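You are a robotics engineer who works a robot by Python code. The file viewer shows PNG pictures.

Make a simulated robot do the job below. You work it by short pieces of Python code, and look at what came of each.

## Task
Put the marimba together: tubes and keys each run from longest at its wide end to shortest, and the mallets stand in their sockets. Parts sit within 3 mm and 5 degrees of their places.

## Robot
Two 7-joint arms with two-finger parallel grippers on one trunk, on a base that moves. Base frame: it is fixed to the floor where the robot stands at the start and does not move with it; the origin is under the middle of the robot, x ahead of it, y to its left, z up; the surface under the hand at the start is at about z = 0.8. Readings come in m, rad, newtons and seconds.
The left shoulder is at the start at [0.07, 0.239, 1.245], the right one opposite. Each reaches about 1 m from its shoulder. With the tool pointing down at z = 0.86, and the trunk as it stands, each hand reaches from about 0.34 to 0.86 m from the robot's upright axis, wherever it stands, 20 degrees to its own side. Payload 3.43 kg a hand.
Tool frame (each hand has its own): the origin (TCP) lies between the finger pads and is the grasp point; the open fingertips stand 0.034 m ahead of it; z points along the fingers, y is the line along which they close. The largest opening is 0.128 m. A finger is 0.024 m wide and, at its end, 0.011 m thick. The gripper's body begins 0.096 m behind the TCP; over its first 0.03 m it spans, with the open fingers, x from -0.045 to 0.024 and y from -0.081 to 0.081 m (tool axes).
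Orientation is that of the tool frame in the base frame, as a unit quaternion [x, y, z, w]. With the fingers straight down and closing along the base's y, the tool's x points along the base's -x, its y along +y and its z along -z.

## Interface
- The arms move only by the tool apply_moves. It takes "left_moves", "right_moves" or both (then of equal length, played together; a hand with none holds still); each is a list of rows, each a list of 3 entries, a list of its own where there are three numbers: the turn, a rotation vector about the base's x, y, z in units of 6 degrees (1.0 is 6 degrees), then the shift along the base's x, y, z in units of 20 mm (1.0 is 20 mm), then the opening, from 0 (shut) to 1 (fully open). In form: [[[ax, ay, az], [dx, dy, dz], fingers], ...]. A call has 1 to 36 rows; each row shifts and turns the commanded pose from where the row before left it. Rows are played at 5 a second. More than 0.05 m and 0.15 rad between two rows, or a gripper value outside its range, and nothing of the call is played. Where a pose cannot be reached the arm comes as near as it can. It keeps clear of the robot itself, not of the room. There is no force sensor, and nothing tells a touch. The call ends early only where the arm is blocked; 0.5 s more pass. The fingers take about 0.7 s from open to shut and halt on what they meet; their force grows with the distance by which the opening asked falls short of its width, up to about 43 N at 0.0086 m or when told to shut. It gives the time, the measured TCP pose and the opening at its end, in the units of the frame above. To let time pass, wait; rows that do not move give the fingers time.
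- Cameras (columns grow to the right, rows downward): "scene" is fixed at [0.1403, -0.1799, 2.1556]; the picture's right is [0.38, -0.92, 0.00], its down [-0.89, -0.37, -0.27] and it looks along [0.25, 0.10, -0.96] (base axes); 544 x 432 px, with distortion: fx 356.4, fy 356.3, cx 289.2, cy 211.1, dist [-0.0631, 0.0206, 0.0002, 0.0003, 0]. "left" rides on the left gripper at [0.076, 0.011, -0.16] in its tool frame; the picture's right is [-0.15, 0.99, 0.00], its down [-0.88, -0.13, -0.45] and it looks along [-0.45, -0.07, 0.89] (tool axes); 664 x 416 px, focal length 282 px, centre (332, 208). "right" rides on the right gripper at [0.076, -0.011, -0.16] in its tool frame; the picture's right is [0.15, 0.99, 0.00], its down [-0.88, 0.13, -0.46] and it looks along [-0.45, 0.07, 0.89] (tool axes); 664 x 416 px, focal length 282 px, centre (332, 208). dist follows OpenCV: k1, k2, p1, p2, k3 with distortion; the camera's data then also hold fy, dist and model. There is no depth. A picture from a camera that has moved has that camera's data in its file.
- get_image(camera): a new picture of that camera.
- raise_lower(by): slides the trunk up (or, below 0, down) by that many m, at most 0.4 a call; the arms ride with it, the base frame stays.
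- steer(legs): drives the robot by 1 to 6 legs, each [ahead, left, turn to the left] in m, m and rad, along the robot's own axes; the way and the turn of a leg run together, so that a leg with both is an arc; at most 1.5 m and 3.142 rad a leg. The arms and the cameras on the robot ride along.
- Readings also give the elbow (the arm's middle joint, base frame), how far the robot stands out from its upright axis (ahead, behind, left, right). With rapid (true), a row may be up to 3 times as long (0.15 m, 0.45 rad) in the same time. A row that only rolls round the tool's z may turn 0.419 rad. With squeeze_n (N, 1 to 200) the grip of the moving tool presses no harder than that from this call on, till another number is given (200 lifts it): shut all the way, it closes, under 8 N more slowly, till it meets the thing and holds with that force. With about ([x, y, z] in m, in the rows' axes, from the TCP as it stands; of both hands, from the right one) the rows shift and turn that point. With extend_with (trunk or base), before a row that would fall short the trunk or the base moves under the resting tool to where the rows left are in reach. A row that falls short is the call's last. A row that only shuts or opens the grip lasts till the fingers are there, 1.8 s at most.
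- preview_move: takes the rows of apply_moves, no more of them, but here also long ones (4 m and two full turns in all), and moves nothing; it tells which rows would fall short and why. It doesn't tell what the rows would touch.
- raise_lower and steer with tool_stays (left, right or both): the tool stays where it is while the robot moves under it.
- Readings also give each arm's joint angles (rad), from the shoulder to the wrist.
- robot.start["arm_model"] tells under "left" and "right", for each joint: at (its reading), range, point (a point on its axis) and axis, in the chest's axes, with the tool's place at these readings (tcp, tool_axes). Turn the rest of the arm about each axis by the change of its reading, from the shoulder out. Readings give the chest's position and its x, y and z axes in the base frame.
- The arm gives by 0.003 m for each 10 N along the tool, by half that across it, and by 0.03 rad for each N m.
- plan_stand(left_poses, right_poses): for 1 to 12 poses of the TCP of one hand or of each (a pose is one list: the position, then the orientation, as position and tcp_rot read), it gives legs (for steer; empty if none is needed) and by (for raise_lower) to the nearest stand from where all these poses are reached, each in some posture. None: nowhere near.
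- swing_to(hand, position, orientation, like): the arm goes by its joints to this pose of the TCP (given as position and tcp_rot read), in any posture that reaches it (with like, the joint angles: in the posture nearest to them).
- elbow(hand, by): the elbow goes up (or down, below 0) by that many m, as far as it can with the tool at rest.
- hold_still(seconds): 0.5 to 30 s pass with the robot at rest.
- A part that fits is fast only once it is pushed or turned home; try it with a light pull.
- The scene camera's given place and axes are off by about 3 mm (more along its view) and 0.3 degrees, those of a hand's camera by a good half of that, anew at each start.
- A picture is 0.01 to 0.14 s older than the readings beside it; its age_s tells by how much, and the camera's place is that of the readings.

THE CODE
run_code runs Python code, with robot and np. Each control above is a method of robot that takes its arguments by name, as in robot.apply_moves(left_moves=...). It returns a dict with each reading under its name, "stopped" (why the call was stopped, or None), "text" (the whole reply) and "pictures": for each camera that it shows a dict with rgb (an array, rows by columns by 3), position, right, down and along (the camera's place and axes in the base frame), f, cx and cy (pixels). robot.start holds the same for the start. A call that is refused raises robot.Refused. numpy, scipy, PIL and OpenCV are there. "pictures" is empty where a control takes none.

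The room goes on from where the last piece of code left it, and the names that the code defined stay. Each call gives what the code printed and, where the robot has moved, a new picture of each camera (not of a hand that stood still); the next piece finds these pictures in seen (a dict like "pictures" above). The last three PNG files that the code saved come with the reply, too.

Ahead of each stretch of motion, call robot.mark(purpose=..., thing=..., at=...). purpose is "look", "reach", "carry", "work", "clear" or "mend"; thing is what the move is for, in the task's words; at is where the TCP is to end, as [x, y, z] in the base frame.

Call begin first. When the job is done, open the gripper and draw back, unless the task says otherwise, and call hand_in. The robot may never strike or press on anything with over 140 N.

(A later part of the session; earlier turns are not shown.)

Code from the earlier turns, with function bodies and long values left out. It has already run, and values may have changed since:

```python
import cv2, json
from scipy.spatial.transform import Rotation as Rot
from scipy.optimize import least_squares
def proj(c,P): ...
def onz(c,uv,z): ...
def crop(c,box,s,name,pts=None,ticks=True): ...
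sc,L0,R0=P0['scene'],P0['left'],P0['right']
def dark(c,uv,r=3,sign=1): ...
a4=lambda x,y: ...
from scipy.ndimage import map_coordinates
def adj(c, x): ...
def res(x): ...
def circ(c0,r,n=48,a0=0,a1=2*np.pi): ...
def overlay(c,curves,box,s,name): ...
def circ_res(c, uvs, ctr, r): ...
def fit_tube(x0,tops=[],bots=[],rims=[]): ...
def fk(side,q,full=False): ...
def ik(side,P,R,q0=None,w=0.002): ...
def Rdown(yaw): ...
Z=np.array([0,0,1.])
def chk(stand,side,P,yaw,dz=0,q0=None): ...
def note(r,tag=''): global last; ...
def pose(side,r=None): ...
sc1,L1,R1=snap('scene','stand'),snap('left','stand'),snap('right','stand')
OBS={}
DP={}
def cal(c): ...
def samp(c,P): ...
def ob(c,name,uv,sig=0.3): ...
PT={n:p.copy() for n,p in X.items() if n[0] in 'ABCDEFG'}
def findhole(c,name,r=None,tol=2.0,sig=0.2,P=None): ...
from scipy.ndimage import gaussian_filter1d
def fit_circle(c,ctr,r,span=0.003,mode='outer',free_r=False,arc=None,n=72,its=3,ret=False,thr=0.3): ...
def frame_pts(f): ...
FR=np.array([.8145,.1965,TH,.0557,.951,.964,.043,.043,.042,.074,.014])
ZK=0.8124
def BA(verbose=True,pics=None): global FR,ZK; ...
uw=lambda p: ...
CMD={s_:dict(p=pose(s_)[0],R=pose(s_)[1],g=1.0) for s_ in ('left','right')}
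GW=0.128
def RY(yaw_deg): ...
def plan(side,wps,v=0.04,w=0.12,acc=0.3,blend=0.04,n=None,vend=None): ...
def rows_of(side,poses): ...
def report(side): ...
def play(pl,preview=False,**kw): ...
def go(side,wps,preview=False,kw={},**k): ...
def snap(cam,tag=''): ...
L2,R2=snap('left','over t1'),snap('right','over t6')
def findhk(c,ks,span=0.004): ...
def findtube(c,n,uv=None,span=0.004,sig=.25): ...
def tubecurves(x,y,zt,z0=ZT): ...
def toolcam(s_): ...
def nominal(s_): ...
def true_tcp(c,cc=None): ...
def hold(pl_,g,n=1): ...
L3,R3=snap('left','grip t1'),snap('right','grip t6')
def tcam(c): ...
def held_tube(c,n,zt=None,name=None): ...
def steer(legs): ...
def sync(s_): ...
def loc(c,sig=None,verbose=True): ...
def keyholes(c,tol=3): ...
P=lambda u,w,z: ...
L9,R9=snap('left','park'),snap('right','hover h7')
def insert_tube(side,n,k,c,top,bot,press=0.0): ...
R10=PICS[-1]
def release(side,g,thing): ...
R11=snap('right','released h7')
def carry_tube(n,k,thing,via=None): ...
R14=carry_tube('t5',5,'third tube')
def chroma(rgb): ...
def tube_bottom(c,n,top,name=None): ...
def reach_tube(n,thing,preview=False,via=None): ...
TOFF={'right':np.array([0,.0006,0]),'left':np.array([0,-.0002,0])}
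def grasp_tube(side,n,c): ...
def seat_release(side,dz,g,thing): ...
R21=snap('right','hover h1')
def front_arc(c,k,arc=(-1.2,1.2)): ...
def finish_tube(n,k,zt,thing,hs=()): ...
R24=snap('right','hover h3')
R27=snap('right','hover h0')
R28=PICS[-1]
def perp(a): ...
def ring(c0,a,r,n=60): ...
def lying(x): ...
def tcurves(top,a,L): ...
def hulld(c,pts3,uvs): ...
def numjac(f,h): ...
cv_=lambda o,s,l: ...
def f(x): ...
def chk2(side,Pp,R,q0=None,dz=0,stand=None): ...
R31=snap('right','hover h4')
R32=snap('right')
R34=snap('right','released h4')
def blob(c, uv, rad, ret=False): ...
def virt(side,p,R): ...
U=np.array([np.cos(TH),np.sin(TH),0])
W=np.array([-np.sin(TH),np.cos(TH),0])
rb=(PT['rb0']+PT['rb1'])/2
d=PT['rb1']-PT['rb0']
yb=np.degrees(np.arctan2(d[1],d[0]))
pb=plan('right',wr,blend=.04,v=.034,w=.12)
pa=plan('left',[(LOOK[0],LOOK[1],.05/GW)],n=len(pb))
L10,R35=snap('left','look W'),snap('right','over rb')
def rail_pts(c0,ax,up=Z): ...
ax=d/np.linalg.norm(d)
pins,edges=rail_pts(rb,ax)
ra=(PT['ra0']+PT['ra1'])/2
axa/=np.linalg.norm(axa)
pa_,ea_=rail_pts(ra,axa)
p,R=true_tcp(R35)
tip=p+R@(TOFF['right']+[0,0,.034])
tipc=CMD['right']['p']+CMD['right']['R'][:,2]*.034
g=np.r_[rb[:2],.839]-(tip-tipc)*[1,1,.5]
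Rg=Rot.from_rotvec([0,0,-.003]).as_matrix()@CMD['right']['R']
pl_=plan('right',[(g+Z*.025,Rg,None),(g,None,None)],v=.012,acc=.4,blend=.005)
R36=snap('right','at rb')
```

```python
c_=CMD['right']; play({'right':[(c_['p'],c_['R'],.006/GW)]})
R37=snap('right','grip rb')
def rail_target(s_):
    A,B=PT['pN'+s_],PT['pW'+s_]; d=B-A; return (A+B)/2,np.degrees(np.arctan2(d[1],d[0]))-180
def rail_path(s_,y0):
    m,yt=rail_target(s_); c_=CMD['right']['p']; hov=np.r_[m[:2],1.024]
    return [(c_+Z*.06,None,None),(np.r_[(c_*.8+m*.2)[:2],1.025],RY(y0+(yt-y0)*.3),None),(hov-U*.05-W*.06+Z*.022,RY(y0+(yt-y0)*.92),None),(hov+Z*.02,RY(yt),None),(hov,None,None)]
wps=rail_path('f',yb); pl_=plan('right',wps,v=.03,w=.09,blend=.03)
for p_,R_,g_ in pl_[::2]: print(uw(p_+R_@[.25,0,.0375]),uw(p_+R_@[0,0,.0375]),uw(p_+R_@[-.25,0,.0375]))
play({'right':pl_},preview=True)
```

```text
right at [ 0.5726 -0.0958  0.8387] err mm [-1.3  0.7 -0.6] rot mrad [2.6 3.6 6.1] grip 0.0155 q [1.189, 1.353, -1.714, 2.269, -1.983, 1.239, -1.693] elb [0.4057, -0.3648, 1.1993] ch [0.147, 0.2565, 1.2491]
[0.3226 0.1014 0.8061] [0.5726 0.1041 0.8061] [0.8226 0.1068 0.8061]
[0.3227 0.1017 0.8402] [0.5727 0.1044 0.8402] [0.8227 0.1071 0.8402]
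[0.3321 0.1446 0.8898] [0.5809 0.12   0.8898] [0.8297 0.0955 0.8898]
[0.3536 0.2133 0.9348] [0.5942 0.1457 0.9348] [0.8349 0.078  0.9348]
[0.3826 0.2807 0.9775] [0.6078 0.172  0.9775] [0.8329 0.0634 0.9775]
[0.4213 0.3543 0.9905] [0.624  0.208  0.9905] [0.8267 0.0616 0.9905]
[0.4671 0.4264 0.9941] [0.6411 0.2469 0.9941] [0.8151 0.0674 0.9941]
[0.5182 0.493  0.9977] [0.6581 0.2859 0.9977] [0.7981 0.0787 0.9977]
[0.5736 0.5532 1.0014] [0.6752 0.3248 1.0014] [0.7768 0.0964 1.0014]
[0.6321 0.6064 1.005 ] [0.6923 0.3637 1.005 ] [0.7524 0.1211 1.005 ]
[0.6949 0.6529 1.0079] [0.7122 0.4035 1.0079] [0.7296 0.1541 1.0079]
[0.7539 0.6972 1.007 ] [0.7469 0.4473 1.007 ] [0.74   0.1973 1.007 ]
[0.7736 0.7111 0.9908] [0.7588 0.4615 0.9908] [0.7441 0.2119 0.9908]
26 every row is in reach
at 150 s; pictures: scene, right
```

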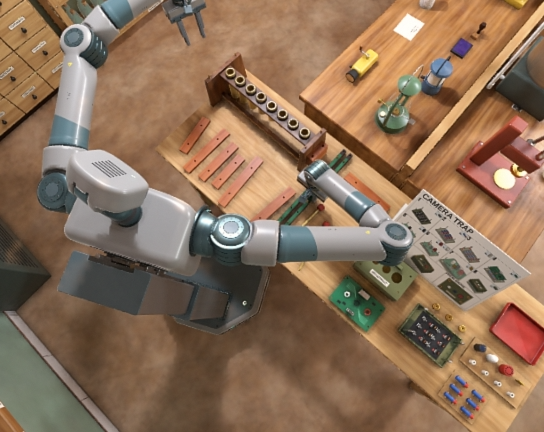

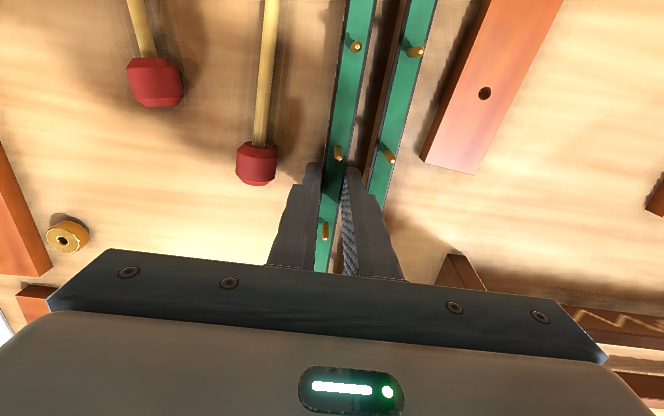

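```python
m,yt=rail_target('f'); robot.mark(purpose='carry',thing='first rail',at=[m[0],m[1],1.0])
wps=[(p_+Z*(.008 if i in (1,2) else 0),R_,g_) for i,(p_,R_,g_) in enumerate(wps)]
go('right',wps,v=.03,w=.09,blend=.03)
R38,L11,sc4=snap('right','hover rail f'),snap('left','rail f'),snap('scene')
crop(L11,(170,20,300,160),8,'a.png')
```

```text
right at [0.8695 0.1759 1.0241] err mm [-0.9 -0.5  0.1] rot mrad [ 2.8 -0.6  4. ] grip 0.0155 q [1.564, 0.482, -1.52, 1.36, -1.592, 1.611, -0.166] elb [0.6547, -0.0902, 1.2507] ch [0.1496, 0.257, 1.2523]
at 157 s; pictures: scene, right, a.png
```

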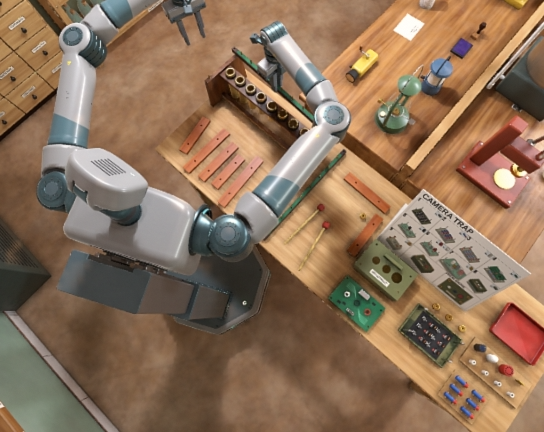

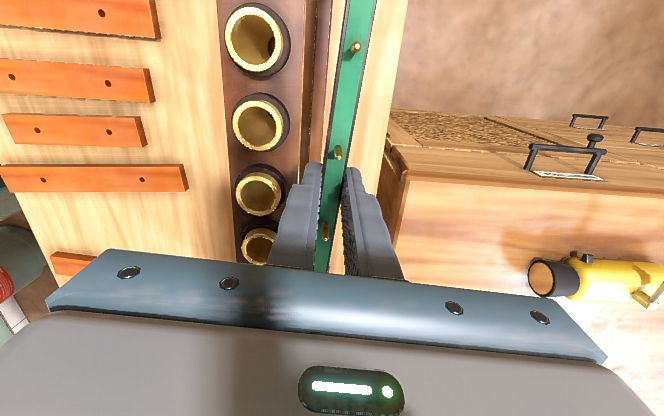

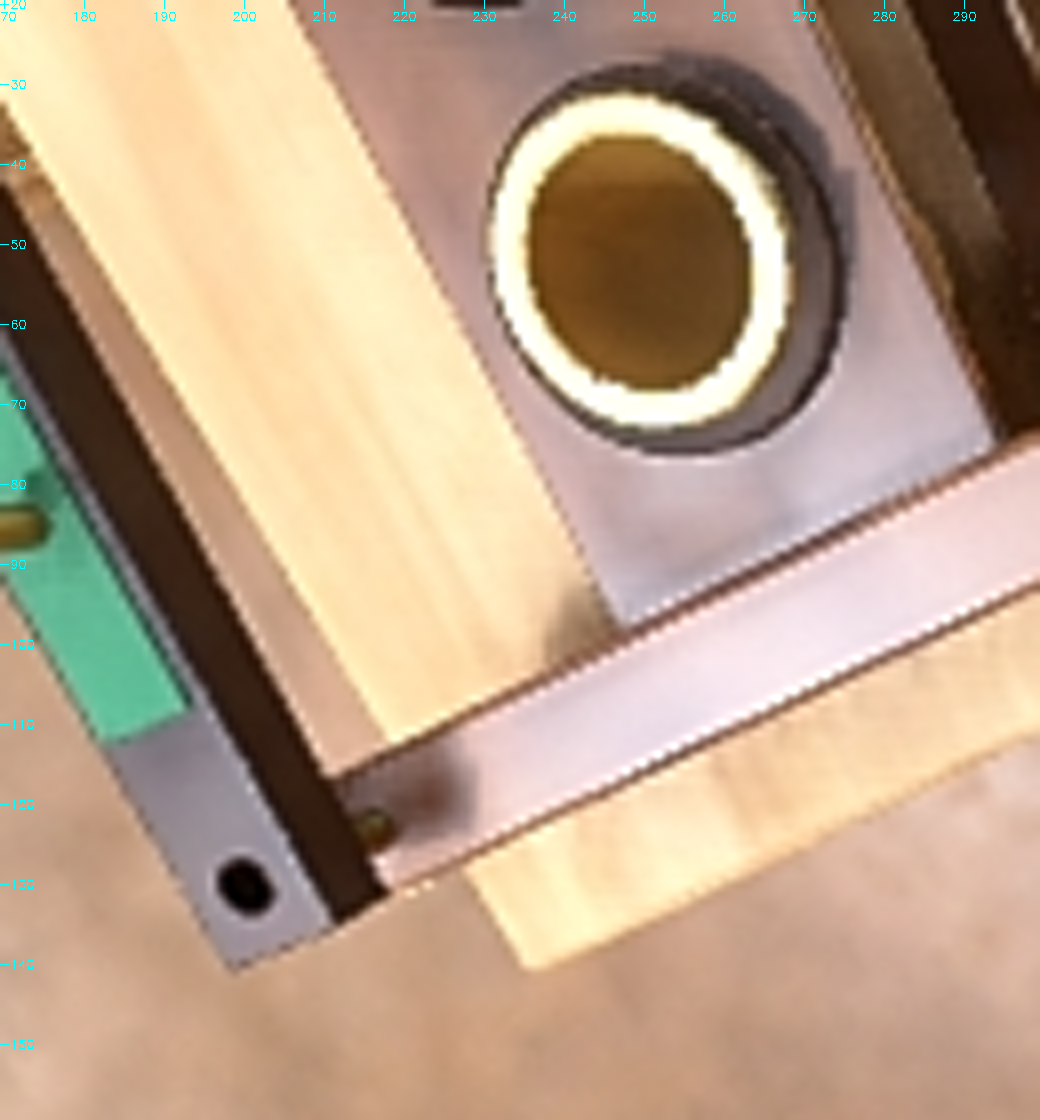

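```python
def hull_edges(c,pts3,span=2.,mode='any',step=.7):
    hl=cv2.convexHull(proj(c,pts3).astype(np.float32))[:,0].astype(float); hl=np.vstack([hl,hl[:1]]); s=np.r_[0,np.cumsum(np.linalg.norm(np.diff(hl,axis=0),axis=1))]
    ss=np.arange(0,s[-1],step); Q=np.stack([np.interp(ss,s,hl[:,k]) for k in (0,1)],1)
    Tn=np.roll(Q,-1,0)-np.roll(Q,1,0); N=np.stack([Tn[:,1],-Tn[:,0]],1); N/=np.linalg.norm(N,axis=1)[:,None]+1e-9
    if ((Q-Q.mean(0))*N).sum()<0: N=-N
    return edge_search(c,Q,N,span,mode)
def edge_search(c,Q,N,span,mode):
    t=np.arange(-span,span+.01,.125); S_=Q[:,None]+N[:,None]*t[None,:,None]; g_=c['rgb'].astype(np.float32)
    if mode=='green': im=[(g_[...,1]-g_[...,0])/(g_[...,0]+g_[...,1]+30)]
    elif mode in('up','down'): im=[g_@np.array([.3,.59,.11],np.float32)]
    else: im=[g_[...,k] for k in range(3)]
    G=np.stack([gaussian_filter1d(map_coordinates(a,[S_[...,1],S_[...,0]],order=1,mode='nearest'),3,axis=1,order=1,mode='nearest') for a in im],-1)
    g={'green':G[...,0],'up':G[...,0],'down':-G[...,0]}.get(mode,np.linalg.norm(G,axis=-1))
    j=g.argmax(1); ok=(j>0)&(j<len(t)-1); E=S_[np.arange(len(Q)),j]; gm=g.max(1); w=np.clip(gm/(np.median(gm)+1e-9),0,1)*ok
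    return E,w,N
def capsule(b,up,r,hgt):
    return np.vstack([ring(b,up,r,40)]+[ring(b+up*(hgt-r+r*np.sin(a)),up,r*np.cos(a)+1e-6,24) for a in (0,.4,.8,1.2,1.57)])
def fit_pin(c,b,up,r,hgt,mode='any',free=False,span=2.):
    x=np.array([b[0],b[1],r,hgt]); mk=lambda x:capsule(np.r_[x[:2],b[2]],up,x[2],x[3])
    for it in range(3):
        E,w,_=hull_edges(c,mk(x),span if it==0 else 1.5,mode)
        f=lambda x:np.r_[w*hulld(c,mk(x),E)/.35,(x[2]-r)/(5e-4 if free else 1e-4),(x[3]-hgt)/(4e-3 if free else 1e-4)]
        s=least_squares(f,x,jac=numjac(f,[1e-4]*4),loss='cauchy',x_scale=1e-3); x=s.x
    return np.r_[x[:2],b[2]],x[2],x[3],np.mean(np.abs(s.fun[:-2][w>0])<1.5)*np.mean(w>0)
cc=cal(R35)
for nm,pp in (('b',pins[2:6]),('a',pa_[2:4])):
    for b in pp:
        o=fit_pin(cc,b,Z,.0025,.02,'green',True); print(nm,np.round((o[0]-b)*1000,2),np.round(np.array(o[1:3])*1000,2),round(o[3],2))
for c,ns in ((R9,['pWn','pWf']),(R10,['pWn','pWf']),(R11,['pWn','pWf']),(R31,['pWn','pWf']),(R32,['pWn','pWf']),(L10,['pWn','pWf']),(L2,['pNn']),(L3,['pNn']),(L0,['pNn','pNf']),(R1,['pNn'])):
    if c['i'] not in DP: keyholes(c)
    if c is not L10: loc(c,verbose=False)
    for n in ns:
        o=fit_pin(cal(c),PT[n],Z,.0026,.017,'any',True,2.5); print(c['i'],n,np.round((o[0]-PT[n])*1000,2),np.round(np.array(o[1:3])*1000,2),round(o[3],2))
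```

```text
b [-0.57  0.08  0.  ] [ 2.5  14.87] 1.0
b [ 0.49 -0.39  0.  ] [ 2.36 17.61] 1.0
b [ 1.34 -0.52  0.  ] [ 2.38 17.91] 1.0
b [ 1.81 -0.95  0.  ] [ 2.27 18.57] 1.0
a [-0.34  0.33  0.  ] [ 2.38 17.74] 0.76
a [0.81 0.56 0.  ] [ 2.32 16.62] 0.91
18 pWn [0.56 0.12 0.  ] [ 2.69 11.86] 0.89
18 pWf [ 0.03 -0.01  0.  ] [ 2.93 12.59] 0.97
20 pWn [0.02 0.04 0.  ] [ 2.98 13.73] 0.85
20 pWf [0.45 0.09 0.  ] [ 2.94 15.5 ] 0.99
21 pWn [ 0.2  -0.08  0.  ] [ 3.03 15.35] 0.87
21 pWf [0.23 0.02 0.  ] [ 2.9 15.6] 0.99
55 pWn [0.02 0.09 0.  ] [ 2.87 15.73] 0.96
55 pWf [-0.04  0.29  0.  ] [ 2.87 14.67] 0.95
56 pWn [-0.3  -0.02  0.  ] [ 2.87 16.24] 0.94
56 pWf [-0.18  0.42  0.  ] [ 2.84 16.96] 0.92
59 pWn [-0.29 -1.47  0.  ] [ 1.12 16.8 ] 1.0
59 pWf [-0.69 -1.73  0.  ] [ 2.76 11.47] 1.0
6 pNn [0.08 0.29 0.  ] [ 2.84 16.63] 0.95
9 pNn [0.03 0.35 0.  ] [ 2.82 16.45] 0.91
1 pNn [0.09 0.05 0.  ] [ 2.84 15.23] 0.93
1 pNf [-0.02  0.25  0.  ] [ 2.7  17.47] 0.95
5 pNn [-0.19  0.4   0.  ] [ 2.56 13.09] 0.93
at 157 s; pictures: none, as the robot has not moved
```

```python
for k in range(8): PT['q%d'%k]=PT['h%d'%k]+Z*.0205
def findrims(c,ks,span=.003,verbose=True):
    cc=cal(c); out=[]
    for k in ks:
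        n='q%d'%k
        ctr,r_,q=fit_circle(cc,PT[n],0.0141,span=span,mode='up',free_r=True)
        ctr,r_,q=fit_circle(cc,ctr,r_,span=0.0015,mode='up',free_r=True)
        out.append((k,np.round((ctr-PT[n])[:2]*1000,1).tolist(),round(r_*1000,1),round(q,2)))
        if q>.7 and abs(r_-.0141)<.0005: ob(c,n,proj(cc,ctr),.25)
    if verbose: print(c['i'],out)
print(keyholes(R38)); loc(R38)
for c,ks in ((R14,[6]),(R21,[2]),(R24,[1]),(R27,[1]),(R28,[0,1]),(R31,[6,7]),(R32,[6,7]),(R34,[4,5,6]),(R11,[6,7]),(R38,[3,4,5]),(L10,[7]),(L11,[7])): findrims(c,ks)
def obpin(c,n,span=2.5):
    cc=cal(c); b,r_,h_,q=fit_pin(cc,PT[n],Z,.0029,.016,'any',False,span)
    if q>.75: ob(c,'m'+n[1:],proj(cc,b+Z*.008),.25)
    return np.round((b-PT[n])*1000,2),round(q,2)
_fp=frame_pts
def frame_pts(f):
    d=_fp(f)
    for n in ('Nn','Nf','Wn','Wf'): d['m'+n]=d['p'+n]+Z*.008
    return d
PT.update(frame_pts(FR))
ob(L10,'mWn',(333.3,68.1),.25); ob(L11,'mWn',dark(L11,(333.3,67),3,-1),.3); loc(L10); loc(L11)
for c,ns in ((R9,['pWn','pWf']),(R10,['pWn','pWf']),(R11,['pWn','pWf']),(R31,['pWn','pWf']),(R32,['pWn','pWf']),(L10,['pWf']),(L2,['pNn']),(L3,['pNn']),(L0,['pNn','pNf']),(R1,['pNn']),(L1,['pWn','pWf'])):
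    print(c['i'],[obpin(c,n) for n in ns])
for key in [k for k in OBS if k[1][0] in 'pt' and k[1][1] in 'NW']: OBS[key]=(OBS[key][0],1.0)
BA()
for k in range(8): print(k,np.round((PT['q%d'%k]-PT['h%d'%k])*1000,1))
```

```text
['B0', 'C0', 'C1', 'D0', 'D1', 'E0', 'E1']
loc [ 0.1 -1.   0.4  1.   0.9 -0.1] n 7 rms 0.09 {}
24 [(6, [-0.4, 0.5], np.float64(14.1), np.float64(0.93))]
37 [(2, [1.1, 0.2], np.float64(14.2), np.float64(0.96))]
43 [(1, [-0.9, 0.2], np.float64(14.3), np.float64(0.83))]
49 [(1, [-0.6, 0.7], np.float64(14.1), np.float64(0.99))]
52 [(0, [-0.8, -1.2], np.float64(14.2), np.float64(0.93)), (1, [-0.2, 0.0], np.float64(14.2), np.float64(0.99))]
55 [(6, [-0.2, 1.1], np.float64(14.0), np.float64(1.0)), (7, [-0.2, 0.3], np.float64(13.9), np.float64(0.96))]
56 [(6, [-0.5, 1.3], np.float64(14.0), np.float64(1.0)), (7, [-0.5, 0.5], np.float64(13.9), np.float64(0.99))]
58 [(4, [0.7, 0.0], np.float64(14.2), np.float64(0.97)), (5, [-0.5, -0.2], np.float64(14.1), np.float64(0.92)), (6, [-0.3, 1.2], np.float64(14.0), np.float64(1.0))]
21 [(6, [-0.7, -0.3], np.float64(14.1), np.float64(0.92)), (7, [-0.6, -1.0], np.float64(14.2), np.float64(0.94))]
63 [(3, [-1.7, -1.0], np.float64(14.1), np.float64(0.94)), (4, [-0.1, -0.4], np.float64(14.2), np.float64(0.89)), (5, [-1.2, -0.8], np.float64(14.2), np.float64(0.94))]
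59 [(7, [-1.1, -2.5], np.float64(14.1), np.float64(0.99))]
64 [(7, [-0.7, -0.6], np.float64(14.1), np.float64(1.0))]
loc [ 0.8  1.4  1.  -0.7  0.6 -0.4] n 2 rms 0.39 {}
loc [ 0.2  0.5 -0.  -0.2  0.3 -0.5] n 2 rms 0.44 {}
18 [(array([1.05, 0.27, 0.  ]), np.float64(0.86)), (array([-0.01,  0.09,  0.  ]), np.float64(0.88))]
20 [(array([0.24, 0.02, 0.  ]), np.float64(0.84)), (array([0.36, 0.16, 0.  ]), np.float64(1.0))]
21 [(array([ 0.32, -0.07,  0.  ]), np.float64(0.89)), (array([0.18, 0.07, 0.  ]), np.float64(0.97))]
55 [(array([-0.03, -0.04,  0.  ]), np.float64(0.96)), (array([-0.14,  0.14,  0.  ]), np.float64(0.93))]
56 [(array([-0.31,  0.05,  0.  ]), np.float64(0.98)), (array([-0. ,  0.6,  0. ]), np.float64(0.88))]
59 [(array([-0.09,  0.42,  0.  ]), np.float64(1.0))]
6 [(array([0.12, 0.28, 0.  ]), np.float64(0.95))]
9 [(array([0.06, 0.35, 0.  ]), np.float64(0.96))]
1 [(array([0.08, 0.15, 0.  ]), np.float64(0.9)), (array([ 0.14, -0.32,  0.  ]), np.float64(0.95))]
5 [(array([-0.81,  0.4 ,  0.  ]), np.float64(0.85))]
4 [(array([0.06, 0.43, 0.  ]), np.float64(0.93)), (array([-0.41,  0.46,  0.  ]), np.float64(0.88))]
cost 135.8 n 1151 FR [ 0.8162  0.1961 -0.347   0.056   0.9503  0.9625  0.044   0.044   0.0434  0.0716  0.0165] ZK 0.8144
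scene [ 0.3268  0.7237  0.1467 -0.5321  1.3214 -2.0865]
left [-0.1767 -0.7489 -0.3144  0.9842  0.6421  0.5662]
right [ 0.2083  1.0395  0.3452 -0.9965  2.9282  0.9561]
60 right [-0.5 -0.1  0.3 -0.  -0.1 -0.3] rms 0.02 {}
61 right [-0.2  0.4  0.3 -0.1 -0.1  0. ] rms 0.01 {}
20 right [-0.3  0.1  0.3 -0.5 -0.5  0.2] rms 0.09 {}
21 right [-0.4 -1.9  0.7  0.6  0.4  0.4] rms 0.05 {}
56 right [ 0.5  0.6  0.  -0.2 -0.3  0.1] rms 0.08 {}
63 right [ 0.4 -0.7  0.2  0.9  0.6 -0. ] rms 0.07 {}
59 left [ 0.6  1.1  0.6 -0.6  0.3  0. ] rms 0.03 {}
64 left [-0.   0.  -0.4  0.1 -0.  -0.1] rms 0.14 {}
0 [-1.  -0.8 20.5]
1 [-0.6  0.5 21.2]
2 [ 1.   0.1 20.1]
3 [-1.4 -0.9 21. ]
4 [ 0.4 -0.4 21.8]
5 [-0.9 -1.  21.7]
6 [-0.6  0.5 21.3]
7 [-0.7 -0.4 21.3]
at 157 s; pictures: none, as the robot has not moved
```

```python
RL=.2404
def held_rail(c,ztop,pitch=0.,name=None):
    # tool frame; ztop = tool z of rail's top at x=0; pitch: dz/dx
    tc=tcam(c); zf=lambda x:ztop-.0015+pitch*x
    y0,sl,hw=.0006,0.,.0063
    xs=np.r_[np.arange(.036,.076,.001),np.arange(.094,.1,.001),np.arange(.004,.018,.001),np.arange(-.018,-.002,.001),np.arange(-.068,-.046,.001)]
    for it in range(3):
        pts=[];ws=[];sg_=[]
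        for sg in (1,-1):
            xx=xs if sg<0 else xs
            Pp=np.stack([xx,y0+sl*xx+sg*hw,zf(xx)],1); Q=proj(tc,Pp); N=proj(tc,Pp+[0,sg*.001,0])-Q; N/=np.linalg.norm(N,axis=1)[:,None]
            E,w,_=edge_search(tc,Q,N,2.5 if it==0 else 1.3,'down')
            pts+=[onz(tc,e,z) for e,z in zip(E,zf(xx))]; ws+=list(w); sg_+=[sg]*len(xx)
        pts=np.array(pts);ws=np.array(ws);sg_=np.array(sg_)
        s=least_squares(lambda x:ws*(pts[:,1]-x[0]-x[1]*pts[:,0]-sg_*x[2])/.0001,[y0,sl,hw],loss='cauchy',x_scale=1e-3); y0,sl,hw=s.x
    off=[]
    for k in (1.5,.5,-.5):
        b=np.array([k*.0561,y0+sl*k*.0561,zf(k*.0561)]); o=fit_pin(tc,b,-Z,.0024,.0165,'green',False,3.)
        off.append((o[0]-b)[:2])
    print('rail y0 %.2f yaw %.2f hw %.2f q %.2f'%(y0*1e3,sl*1e3,hw*1e3,np.mean(np.abs(s.fun)<1.5)),'pins',np.round(np.array(off)*1000,2).tolist())
    x0=off[0][0]*.6+off[1][0]*.4
    if name: overlay(tc,[pts]+[capsule(np.array([k*.0561+x0,y0+sl*k*.0561,zf(k*.0561)]),-Z,.0024,.0165)[::3] for k in (1.5,.5,-.5)],(290,10,400,275),5,name)
    return [np.array([x0+s_*RL,y0+sl*s_*RL,ztop+pitch*s_*RL]) for s_ in (1,-1)]
for c in (R36,R37):
    keyholes(c); loc(c,verbose=False); p,R=true_tcp(c); e=[R.T@(PT[n]-p) for n in ('rb0','rb1')]; print('from world',np.array(e)*1000)
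ztop=(e[0][2]+e[1][2])/2; pit=(e[0][2]-e[1][2])/(2*RL); print(ztop,pit)
held_rail(R36,ztop,pit);held_rail(R37,ztop,pit); ends=held_rail(R38,ztop,pit,'a.png')
def rail_err(c,ends,s_):
    p,R=true_tcp(c); o=[]
    for e,n in zip(ends,('pW'+s_,'pN'+s_)):
        q=p+R@(e+[0,0,.018]); o.append(uw(q-PT[n])); 
    print('bottom of hole - pin base (u,w,z): wide',np.round(o[0]*1000,2),'narrow',np.round(o[1]*1000,2)); return o
o=rail_err(R38,ends,'f')
def left_hole(c,n,z):
    cc=cal(c); uv=blob(c,proj(cc,np.r_[PT[n][:2],z]),3.5); q=onz(cc,uv,z); print('left sees hole',uv,np.round(uw(q-PT[n])*1000,2)); return uw(q-PT[n])
left_hole(L11,'pWf',PT['pWf'][2]+o[0][2]+.018)
```

```text
from world [[ 239.7482    0.1074   19.9643]
 [-240.9326   -1.5174   16.0194]]
from world [[ 239.5548    0.3695   19.335 ]
 [-241.1357   -1.0303   17.7253]]
0.0185301601164284 0.0033478606610977692
rail y0 -0.28 yaw 2.58 hw 5.94 q 0.77 pins [[-0.04, 0.03], [-1.25, 0.13], [-1.46, -0.08]]
rail y0 0.18 yaw 2.26 hw 5.91 q 0.77 pins [[-0.07, -0.03], [-1.48, 0.06], [-1.38, 0.06]]
rail y0 0.34 yaw 1.25 hw 5.84 q 0.80 pins [[-0.19, 0.04], [-1.28, 0.08], [-1.19, 0.02]]
bottom of hole - pin base (u,w,z): wide [ 0.58 -1.7  25.12] narrow [ 1.01 -1.58 26.46]
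left sees hole [200.2217 130.416 ] [ 0.14 -0.86 43.12]
at 157 s; pictures: a.png
```

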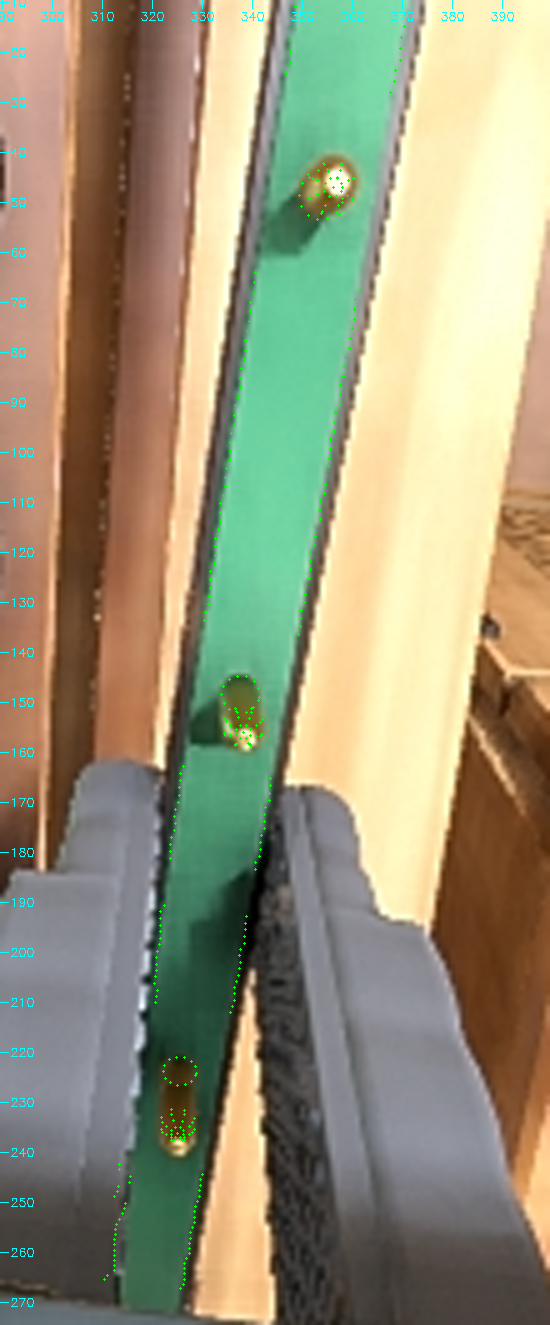

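```python
import inspect
def held_rail(c,ztop,pitch=0.,name=None):
    tc=tcam(c); zf=lambda x:ztop-.0015+pitch*x
    y0,sl,hw=.0004,0.,.0059
    xa=np.r_[np.arange(.036,.076,.001),np.arange(.092,.107,.001),np.arange(.004,.018,.001),np.arange(-.012,-.002,.001)]
    xb=np.r_[xa,np.arange(-.068,-.046,.001)]
    for it in range(3):
        pts=[];ws=[];sg_=[]
        for sg,xx in ((1,xb),(-1,xa)):
            Pp=np.stack([xx,y0+sl*xx+sg*hw,zf(xx)],1); Q=proj(tc,Pp); N=proj(tc,Pp+[0,sg*.001,0])-Q; N/=np.linalg.norm(N,axis=1)[:,None]
            E,w,_=edge_search(tc,Q,N,2.5 if it==0 else 1.3,'down')
            pts+=[onz(tc,e,z) for e,z in zip(E,zf(xx))]; ws+=list(w*(Q[:,1]>2)); sg_+=[sg]*len(xx)
        pts=np.array(pts);ws=np.array(ws);sg_=np.array(sg_)
        s=least_squares(lambda x:ws*(pts[:,1]-x[0]-x[1]*pts[:,0]-sg_*x[2])/.0001,[y0,sl,hw],loss='cauchy',x_scale=1e-3); y0,sl,hw=s.x
    off=[]
    for k in (1.5,.5,-.5):
        b=np.array([k*.0561,y0+sl*k*.0561,zf(k*.0561)]); o=fit_pin(tc,b,-Z,.0024,.018,'green',False,3.)
        off.append((o[0]-b)[:2])
    print('rail y0 %.2f yaw %.2f hw %.2f q %.2f'%(y0*1e3,sl*1e3,hw*1e3,np.mean(np.abs(s.fun)<1.5)),'pins',np.round(np.array(off)*1000,2).tolist())
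    x0=off[0][0]*.7+off[1][0]*.3
    return [np.array([x0+s_*RL,y0+sl*s_*RL,ztop+pitch*s_*RL]) for s_ in (1,-1)]
held_rail(R36,ztop,pit);held_rail(R37,ztop,pit); ends=held_rail(R38,ztop,pit); o=rail_err(R38,ends,'f')
p0=CMD['right']['p']-U*.0005+W*.0012-Z*.0055
go('right',[(p0,None,None)],v=.004,acc=.6)
def rail_check(s_,ks):
    c=snap('right'); keyholes(c); loc(c,verbose=False); findrims(c,ks,verbose=False); loc(c)
    ends=held_rail(c,ztop,pit); o=rail_err(c,ends,s_)
    l=snap('left'); findrims(l,[7],verbose=False)
    if s_=='f': ob(l,'mWn',blobpin(l,'Wn'),.3)
    else: loc(l,verbose=False); obpin(l,'pWf')
    loc(l); ol=left_hole(l,'pW'+s_,PT['pW'+s_][2]+o[0][2]+.018); return c,l,o,ol
blobpin=lambda l,n:dark(l,proj(cal(l),PT['m'+n]),3,-1)
c,l,o,ol=rail_check('f',[3,4,5])
```

```text
rail y0 -0.29 yaw 2.94 hw 5.93 q 0.75 pins [[-0.1, -0.05], [-0.89, 0.02], [-1.46, -0.05]]
rail y0 0.18 yaw 2.34 hw 5.92 q 0.77 pins [[-0.14, -0.12], [-1.31, 0.02], [-1.62, 0.09]]
rail y0 0.31 yaw 1.78 hw 5.84 q 0.81 pins [[-0.25, -0.05], [-1.57, 0.19], [-1.23, 0.08]]
bottom of hole - pin base (u,w,z): wide [ 0.68 -1.73 25.12] narrow [ 0.85 -1.59 26.46]
right at [0.8693 0.1781 1.018 ] err mm [-1.1  0.4 -0.5] rot mrad [ 2.8 -0.6  4. ] grip 0.0155 q [1.555, 0.482, -1.524, 1.361, -1.597, 1.604, -0.162] elb [0.651, -0.0892, 1.2474] ch [0.1496, 0.2571, 1.2523]
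loc [-0.7 -0.4  0.9 -0.3 -0.1 -0.1] n 10 rms 0.12 {}
rail y0 0.30 yaw 1.75 hw 5.84 q 0.79 pins [[-0.26, -0.08], [-1.58, 0.2], [-1.23, 0.06]]
bottom of hole - pin base (u,w,z): wide [-0.32 -0.81 19.45] narrow [-0.01 -0.7  20.52]
loc [ 0.2  0.3 -0.7  0.  -0.1  0.1] n 2 rms 0.29 {}
left sees hole [203.9228 129.7555] [-0.79  0.27 37.45]
at 158 s; pictures: scene, right
```

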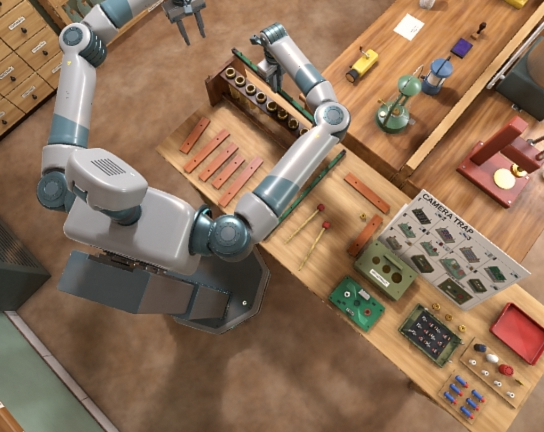

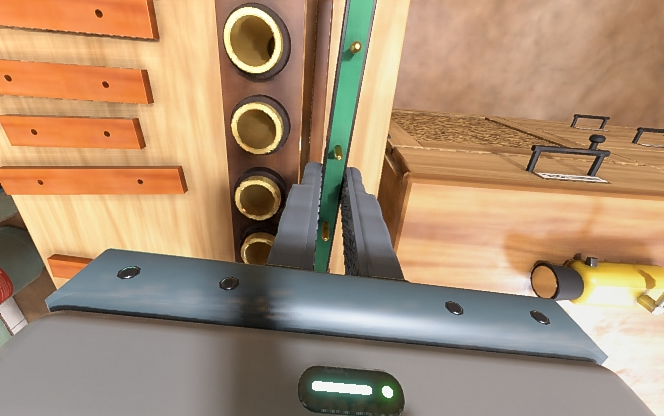

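```python
go('right',[(CMD['right']['p']+U*.0003+W*.0002-Z*.011,None,None)],v=.003,acc=.6)
c,l,o,ol=rail_check('f',[3,4,5]); crop(l,(170,60,260,160),9,'a.png')
```

```text
right at [0.8702 0.1788 1.0069] err mm [-0.5  1.  -0.6] rot mrad [1.7 1.1 2.4] grip 0.0155 q [1.539, 0.478, -1.529, 1.358, -1.607, 1.588, -0.164] elb [0.6511, -0.089, 1.2403] ch [0.1495, 0.257, 1.2523]
loc [ 0.   0.3 -0.3 -0.2 -0.4 -0.8] n 9 rms 0.07 {}
rail y0 0.29 yaw 2.03 hw 5.85 q 0.81 pins [[-0.24, -0.05], [-1.64, 0.18], [-1.33, 0.09]]
bottom of hole - pin base (u,w,z): wide [ 0.03 -0.25  7.68] narrow [-0.1  -0.12  8.89]
loc [-0.3 -0.2  0.   0.1 -0.1 -0.2] n 2 rms 0.09 {}
left sees hole [208.3017 128.2706] [-0.17  0.55 25.68]
at 159 s; pictures: scene, right, a.png
```

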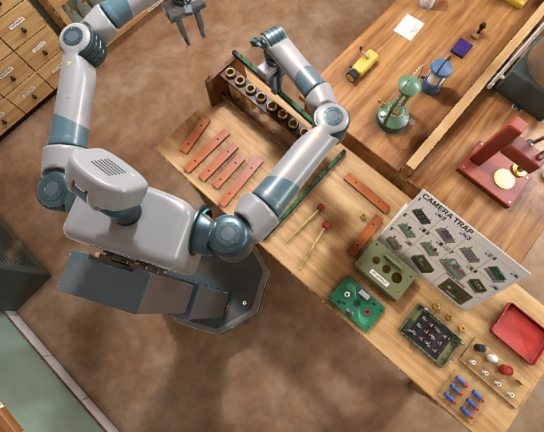

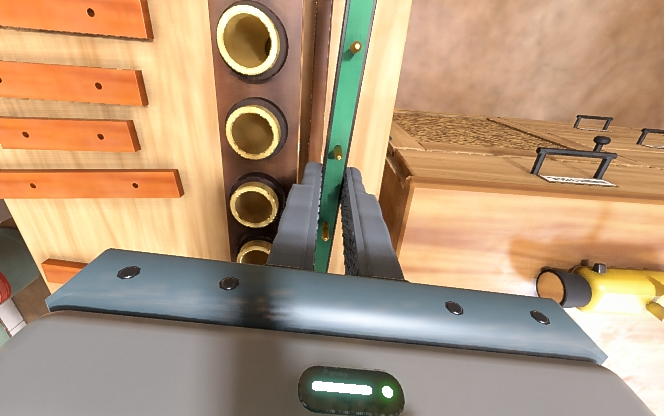

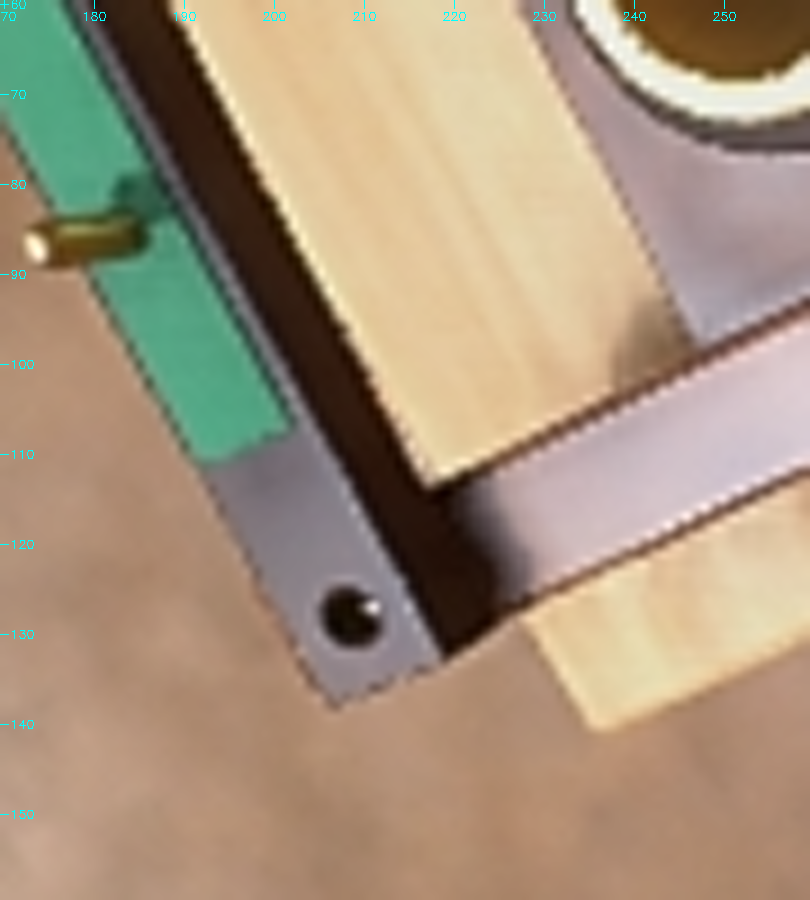

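```python
robot.mark(purpose='work',thing='first rail',at=(CMD['right']['p']-Z*.0095).tolist())
go('right',[(CMD['right']['p']-Z*.0095,None,None)],v=.003,acc=.6)
c,l,o,ol=rail_check('f',[3,4,5]); crop(l,(170,60,260,160),9,'a.png'); crop(snap('scene'),(285,105,345,170),14,'b.png',pts=[PT['pNf']+Z*.018])
```

```text
right at [0.8701 0.1777 1.0017] err mm [-0.6 -0.1  3.7] rot mrad [ 2.2 -3.3  4. ] grip 0.0155 q [1.531, 0.48, -1.531, 1.356, -1.614, 1.578, -0.166] elb [0.6542, -0.0916, 1.2356] ch [0.1471, 0.2579, 1.2507]
loc [-1.   0.6 -0.6  0.6 -1.4  0.5] n 9 rms 0.12 {}
rail y0 0.28 yaw 2.19 hw 5.84 q 0.82 pins [[-0.21, -0.04], [-1.68, 0.23], [-1.36, 0.16]]
bottom of hole - pin base (u,w,z): wide [ 0.5  -0.28  1.99] narrow [-0.25 -0.09  1.48]
loc [-1.1  0.5  0.1 -0.3 -0.5 -0.1] n 2 rms 0.15 {}
left sees hole [208.9818 127.8302] [ 1.16  0.7  19.99]
at 160 s; pictures: scene, right, a.png, b.png
```

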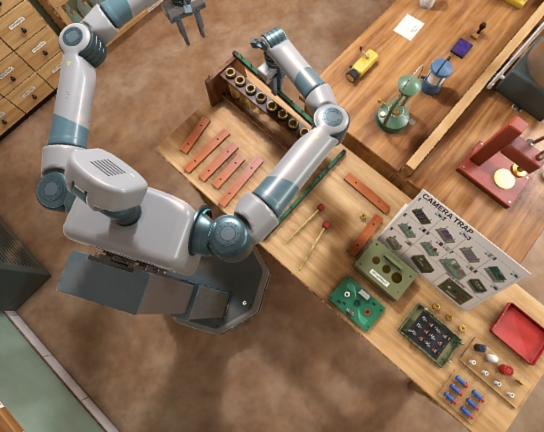

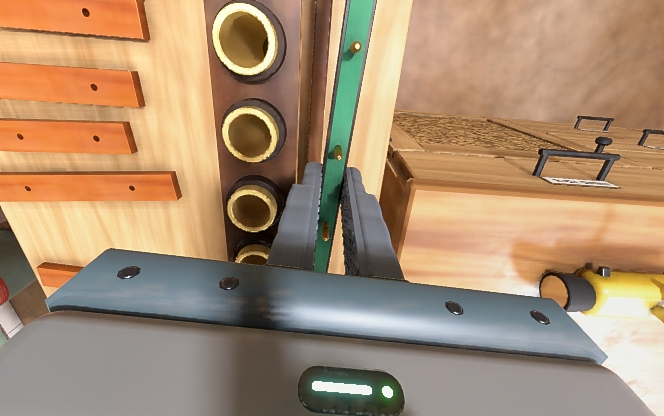

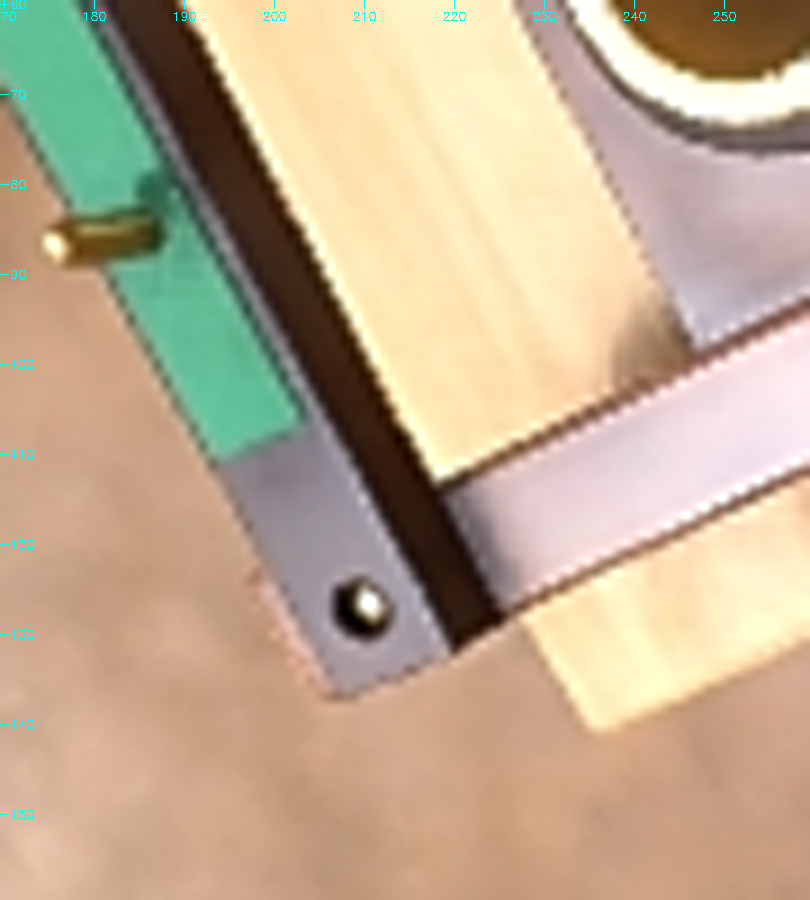

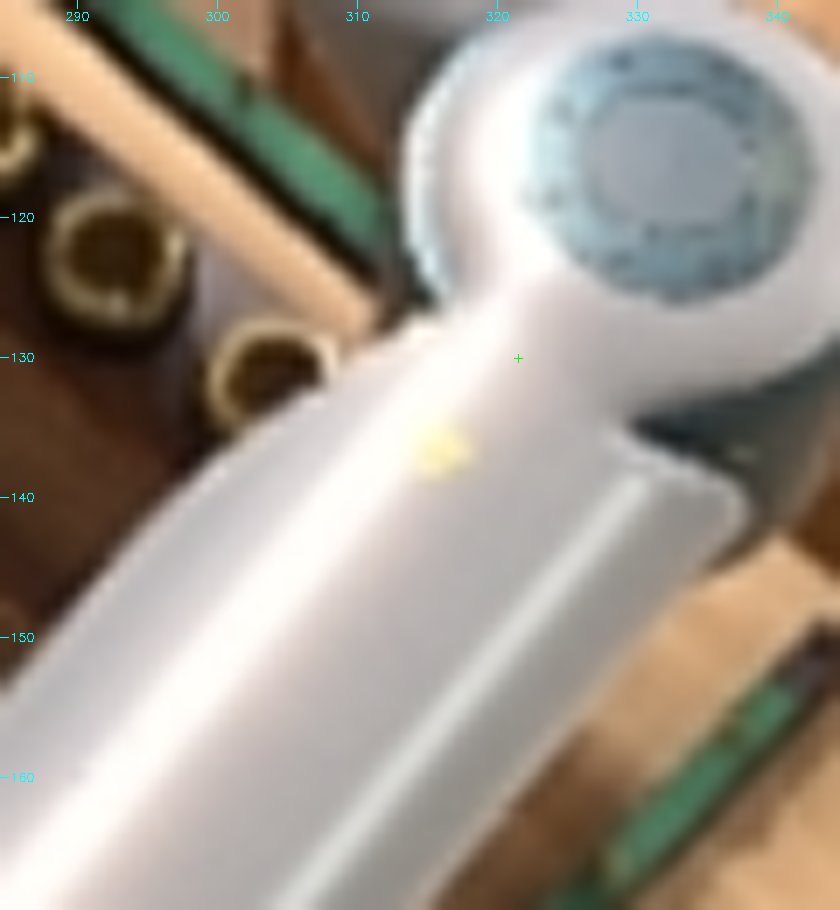

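```python
c_=CMD['right']; robot.mark(purpose='clear',thing='first rail',at=(c_['p']+Z*.06).tolist())
play({'right':[(c_['p']+Z*.003,c_['R'],.026/GW)]*2})
R39=snap('right','rail f released'); keyholes(R39); loc(R39); findrims(R39,[3,4,5]); loc(R39); held_rail(R39,ztop,pit)
cc=cal(l); top_=onz(cc,(219.8,132.2),.9825); print('rail side height',[ (z,np.round((onz(cc,(225.3,128.6),z)-top_)[:2]*1000,1)) for z in (.9645,.9625,.9605)])
ra=(PT['ra0']+PT['ra1'])/2; d=PT['ra1']-PT['ra0']; ya=np.degrees(np.arctan2(d[1],d[0])); print(ra,ya,uw(ra))
kF=(PT['F0']+PT['F1'])/2; aF=(PT['F0']-PT['F1'])/np.linalg.norm(PT['F0']-PT['F1']); nF=np.cross(Z,aF)
print('F corners',[uw(onz(cal(R36),uv,ZK)) for uv in ((424,162),(473,174))])
robot.mark(purpose='reach',thing='second rail',at=[ra[0],ra[1],.839])
c_=CMD['right']['p']
wr=[(c_+Z*.075,None,None),(P(.575,.17,1.06),RY(ya-12),.0205/GW),(np.r_[ra[:2],.97],RY(ya),None),(np.r_[ra[:2],.885],None,None)]
pb=plan('right',wr,blend=.04,v=.034,w=.12)
for p_,R_,g_ in pb[::2]: print(uw(p_+R_[:,2]*.034),round(g_*GW,3))
```

```text
right at [0.8704 0.1776 1.0014] err mm [-0.3 -0.2  0.4] rot mrad [ 2.8 -0.6  4. ] grip 0.0264 q [1.531, 0.482, -1.529, 1.358, -1.614, 1.578, -0.164] elb [0.6542, -0.0916, 1.2356] ch [0.1489, 0.2574, 1.2509]
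loc [-0.9  0.4 -0.9 -0.  -0.9 -0.2] n 6 rms 0.05 {}
73 [(3, [0.2, 0.2], np.float64(14.2), np.float64(0.79)), (4, [0.2, 0.4], np.float64(14.2), np.float64(0.65)), (5, [0.1, 0.4], np.float64(14.1), np.float64(0.97))]
loc [-0.9  0.7 -0.6  0.5 -1.3  0.3] n 8 rms 0.08 {}
rail y0 -0.12 yaw 2.09 hw 5.87 q 0.84 pins [[-0.15, 0.07], [-1.09, 0.01], [-1.68, -0.02]]
rail side height [(0.9645, array([-0.1, -0.2])), (0.9625, array([ 0.7, -0.4])), (0.9605, array([ 1.5, -0.6]))]
[ 0.5815 -0.0666  0.8203] -19.114512766952082 [0.5696 0.1348 0.8203]
F corners [array([0.5463, 0.164 , 0.8144]), array([0.549 , 0.2003, 0.8144])]
[0.7586 0.4629 0.972 ] 0.026
[0.7584 0.4626 1.0118] 0.026
[0.7418 0.4362 1.0405] 0.025
[0.7113 0.3875 1.0379] 0.025
[0.6808 0.3388 1.0352] 0.024
[0.6503 0.2901 1.0326] 0.023
[0.6198 0.2414 1.0299] 0.022
[0.5894 0.1929 1.0268] 0.021
[0.573  0.1569 0.9925] 0.021
[0.57   0.1373 0.9288] 0.021
[0.5696 0.1348 0.8711] 0.021
[0.5696 0.1348 0.851 ] 0.021
at 162 s; pictures: scene, right
```

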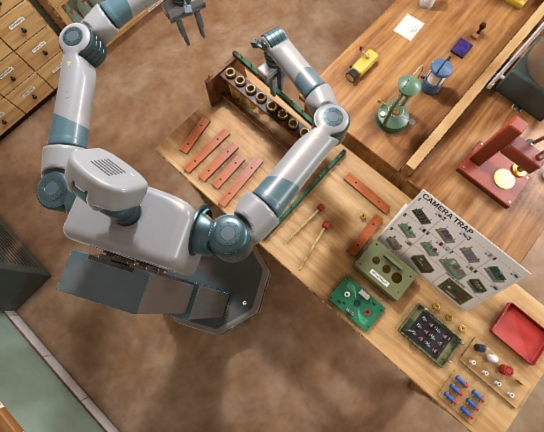

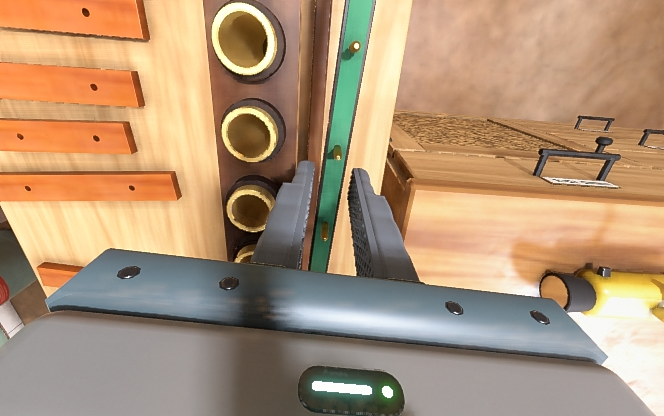

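```python
def fit_line_z(cs,p0,d,ts,nrm,span=2.5):
    # edge along direction d through p0; solve offset along nrm and z from several views
    x=np.zeros(2)
    for it in range(3):
        Es=[]
        for c in cs:
            Pp=p0+x[0]*nrm+x[1]*Z+np.outer(ts,d); Q=proj(c,Pp); Tn=Q[-1]-Q[0]; N=np.array([Tn[1],-Tn[0]])/np.linalg.norm(Tn)
            E,w,_=edge_search(c,Q,np.tile(N,(len(Q),1)),span if it==0 else 1.5,'any'); Es.append((c,E,w))
        def f(x):
            r=[]
            for c,E,w in Es:
                Q=proj(c,p0+x[0]*nrm+x[1]*Z+np.outer([ts[0],ts[-1]],d)); Tn=Q[1]-Q[0]; N=np.array([Tn[1],-Tn[0]])/np.linalg.norm(Tn); r+=list(w*((E-Q[0])@N)/.3)
            return np.array(r)
        s=least_squares(f,x,loss='cauchy',x_scale=1e-3); x=s.x
    return x,np.mean(np.abs(s.fun)<1.5)
mW=(PT['pWn']+PT['pWf'])/2
for sg in (1,-1):
    print(sg,fit_line_z([cal(c) for c in (R9,R11,R31,R32,L10,L1)],mW+W*.008*sg,U,np.r_[np.linspace(-.06,-.04,10),np.linspace(.04,.06,10)],W))
for sg in (1,-1):
    print('end',sg,fit_line_z([cal(c) for c in (R9,R11,L10,L1)],mW+U*.09*sg,W,np.linspace(-.005,.005,8),U,3))
crop(R31,(255,30,420,90),9,'a.png',pts=[proj(cal(R31),mW+U*a+W*b) for a in (-.09,-.03,.03,.09) for b in (-.008,.008)])
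crop(R11,(185,70,495,160),5,'b.png',pts=[proj(cal(R11),mW+U*a+W*b) for a in (-.09,-.03,.03,.09) for b in (-.008,.008)])
```

```text
1 (array([-0.0003, -0.0007]), np.float64(0.8583333333333333))
-1 (array([-0.0007, -0.0007]), np.float64(0.8416666666666667))
end 1 (array([0.0012, 0.0015]), np.float64(0.875))
end -1 (array([-0.0029,  0.    ]), np.float64(0.5625))
at 162 s; pictures: a.png, b.png
```

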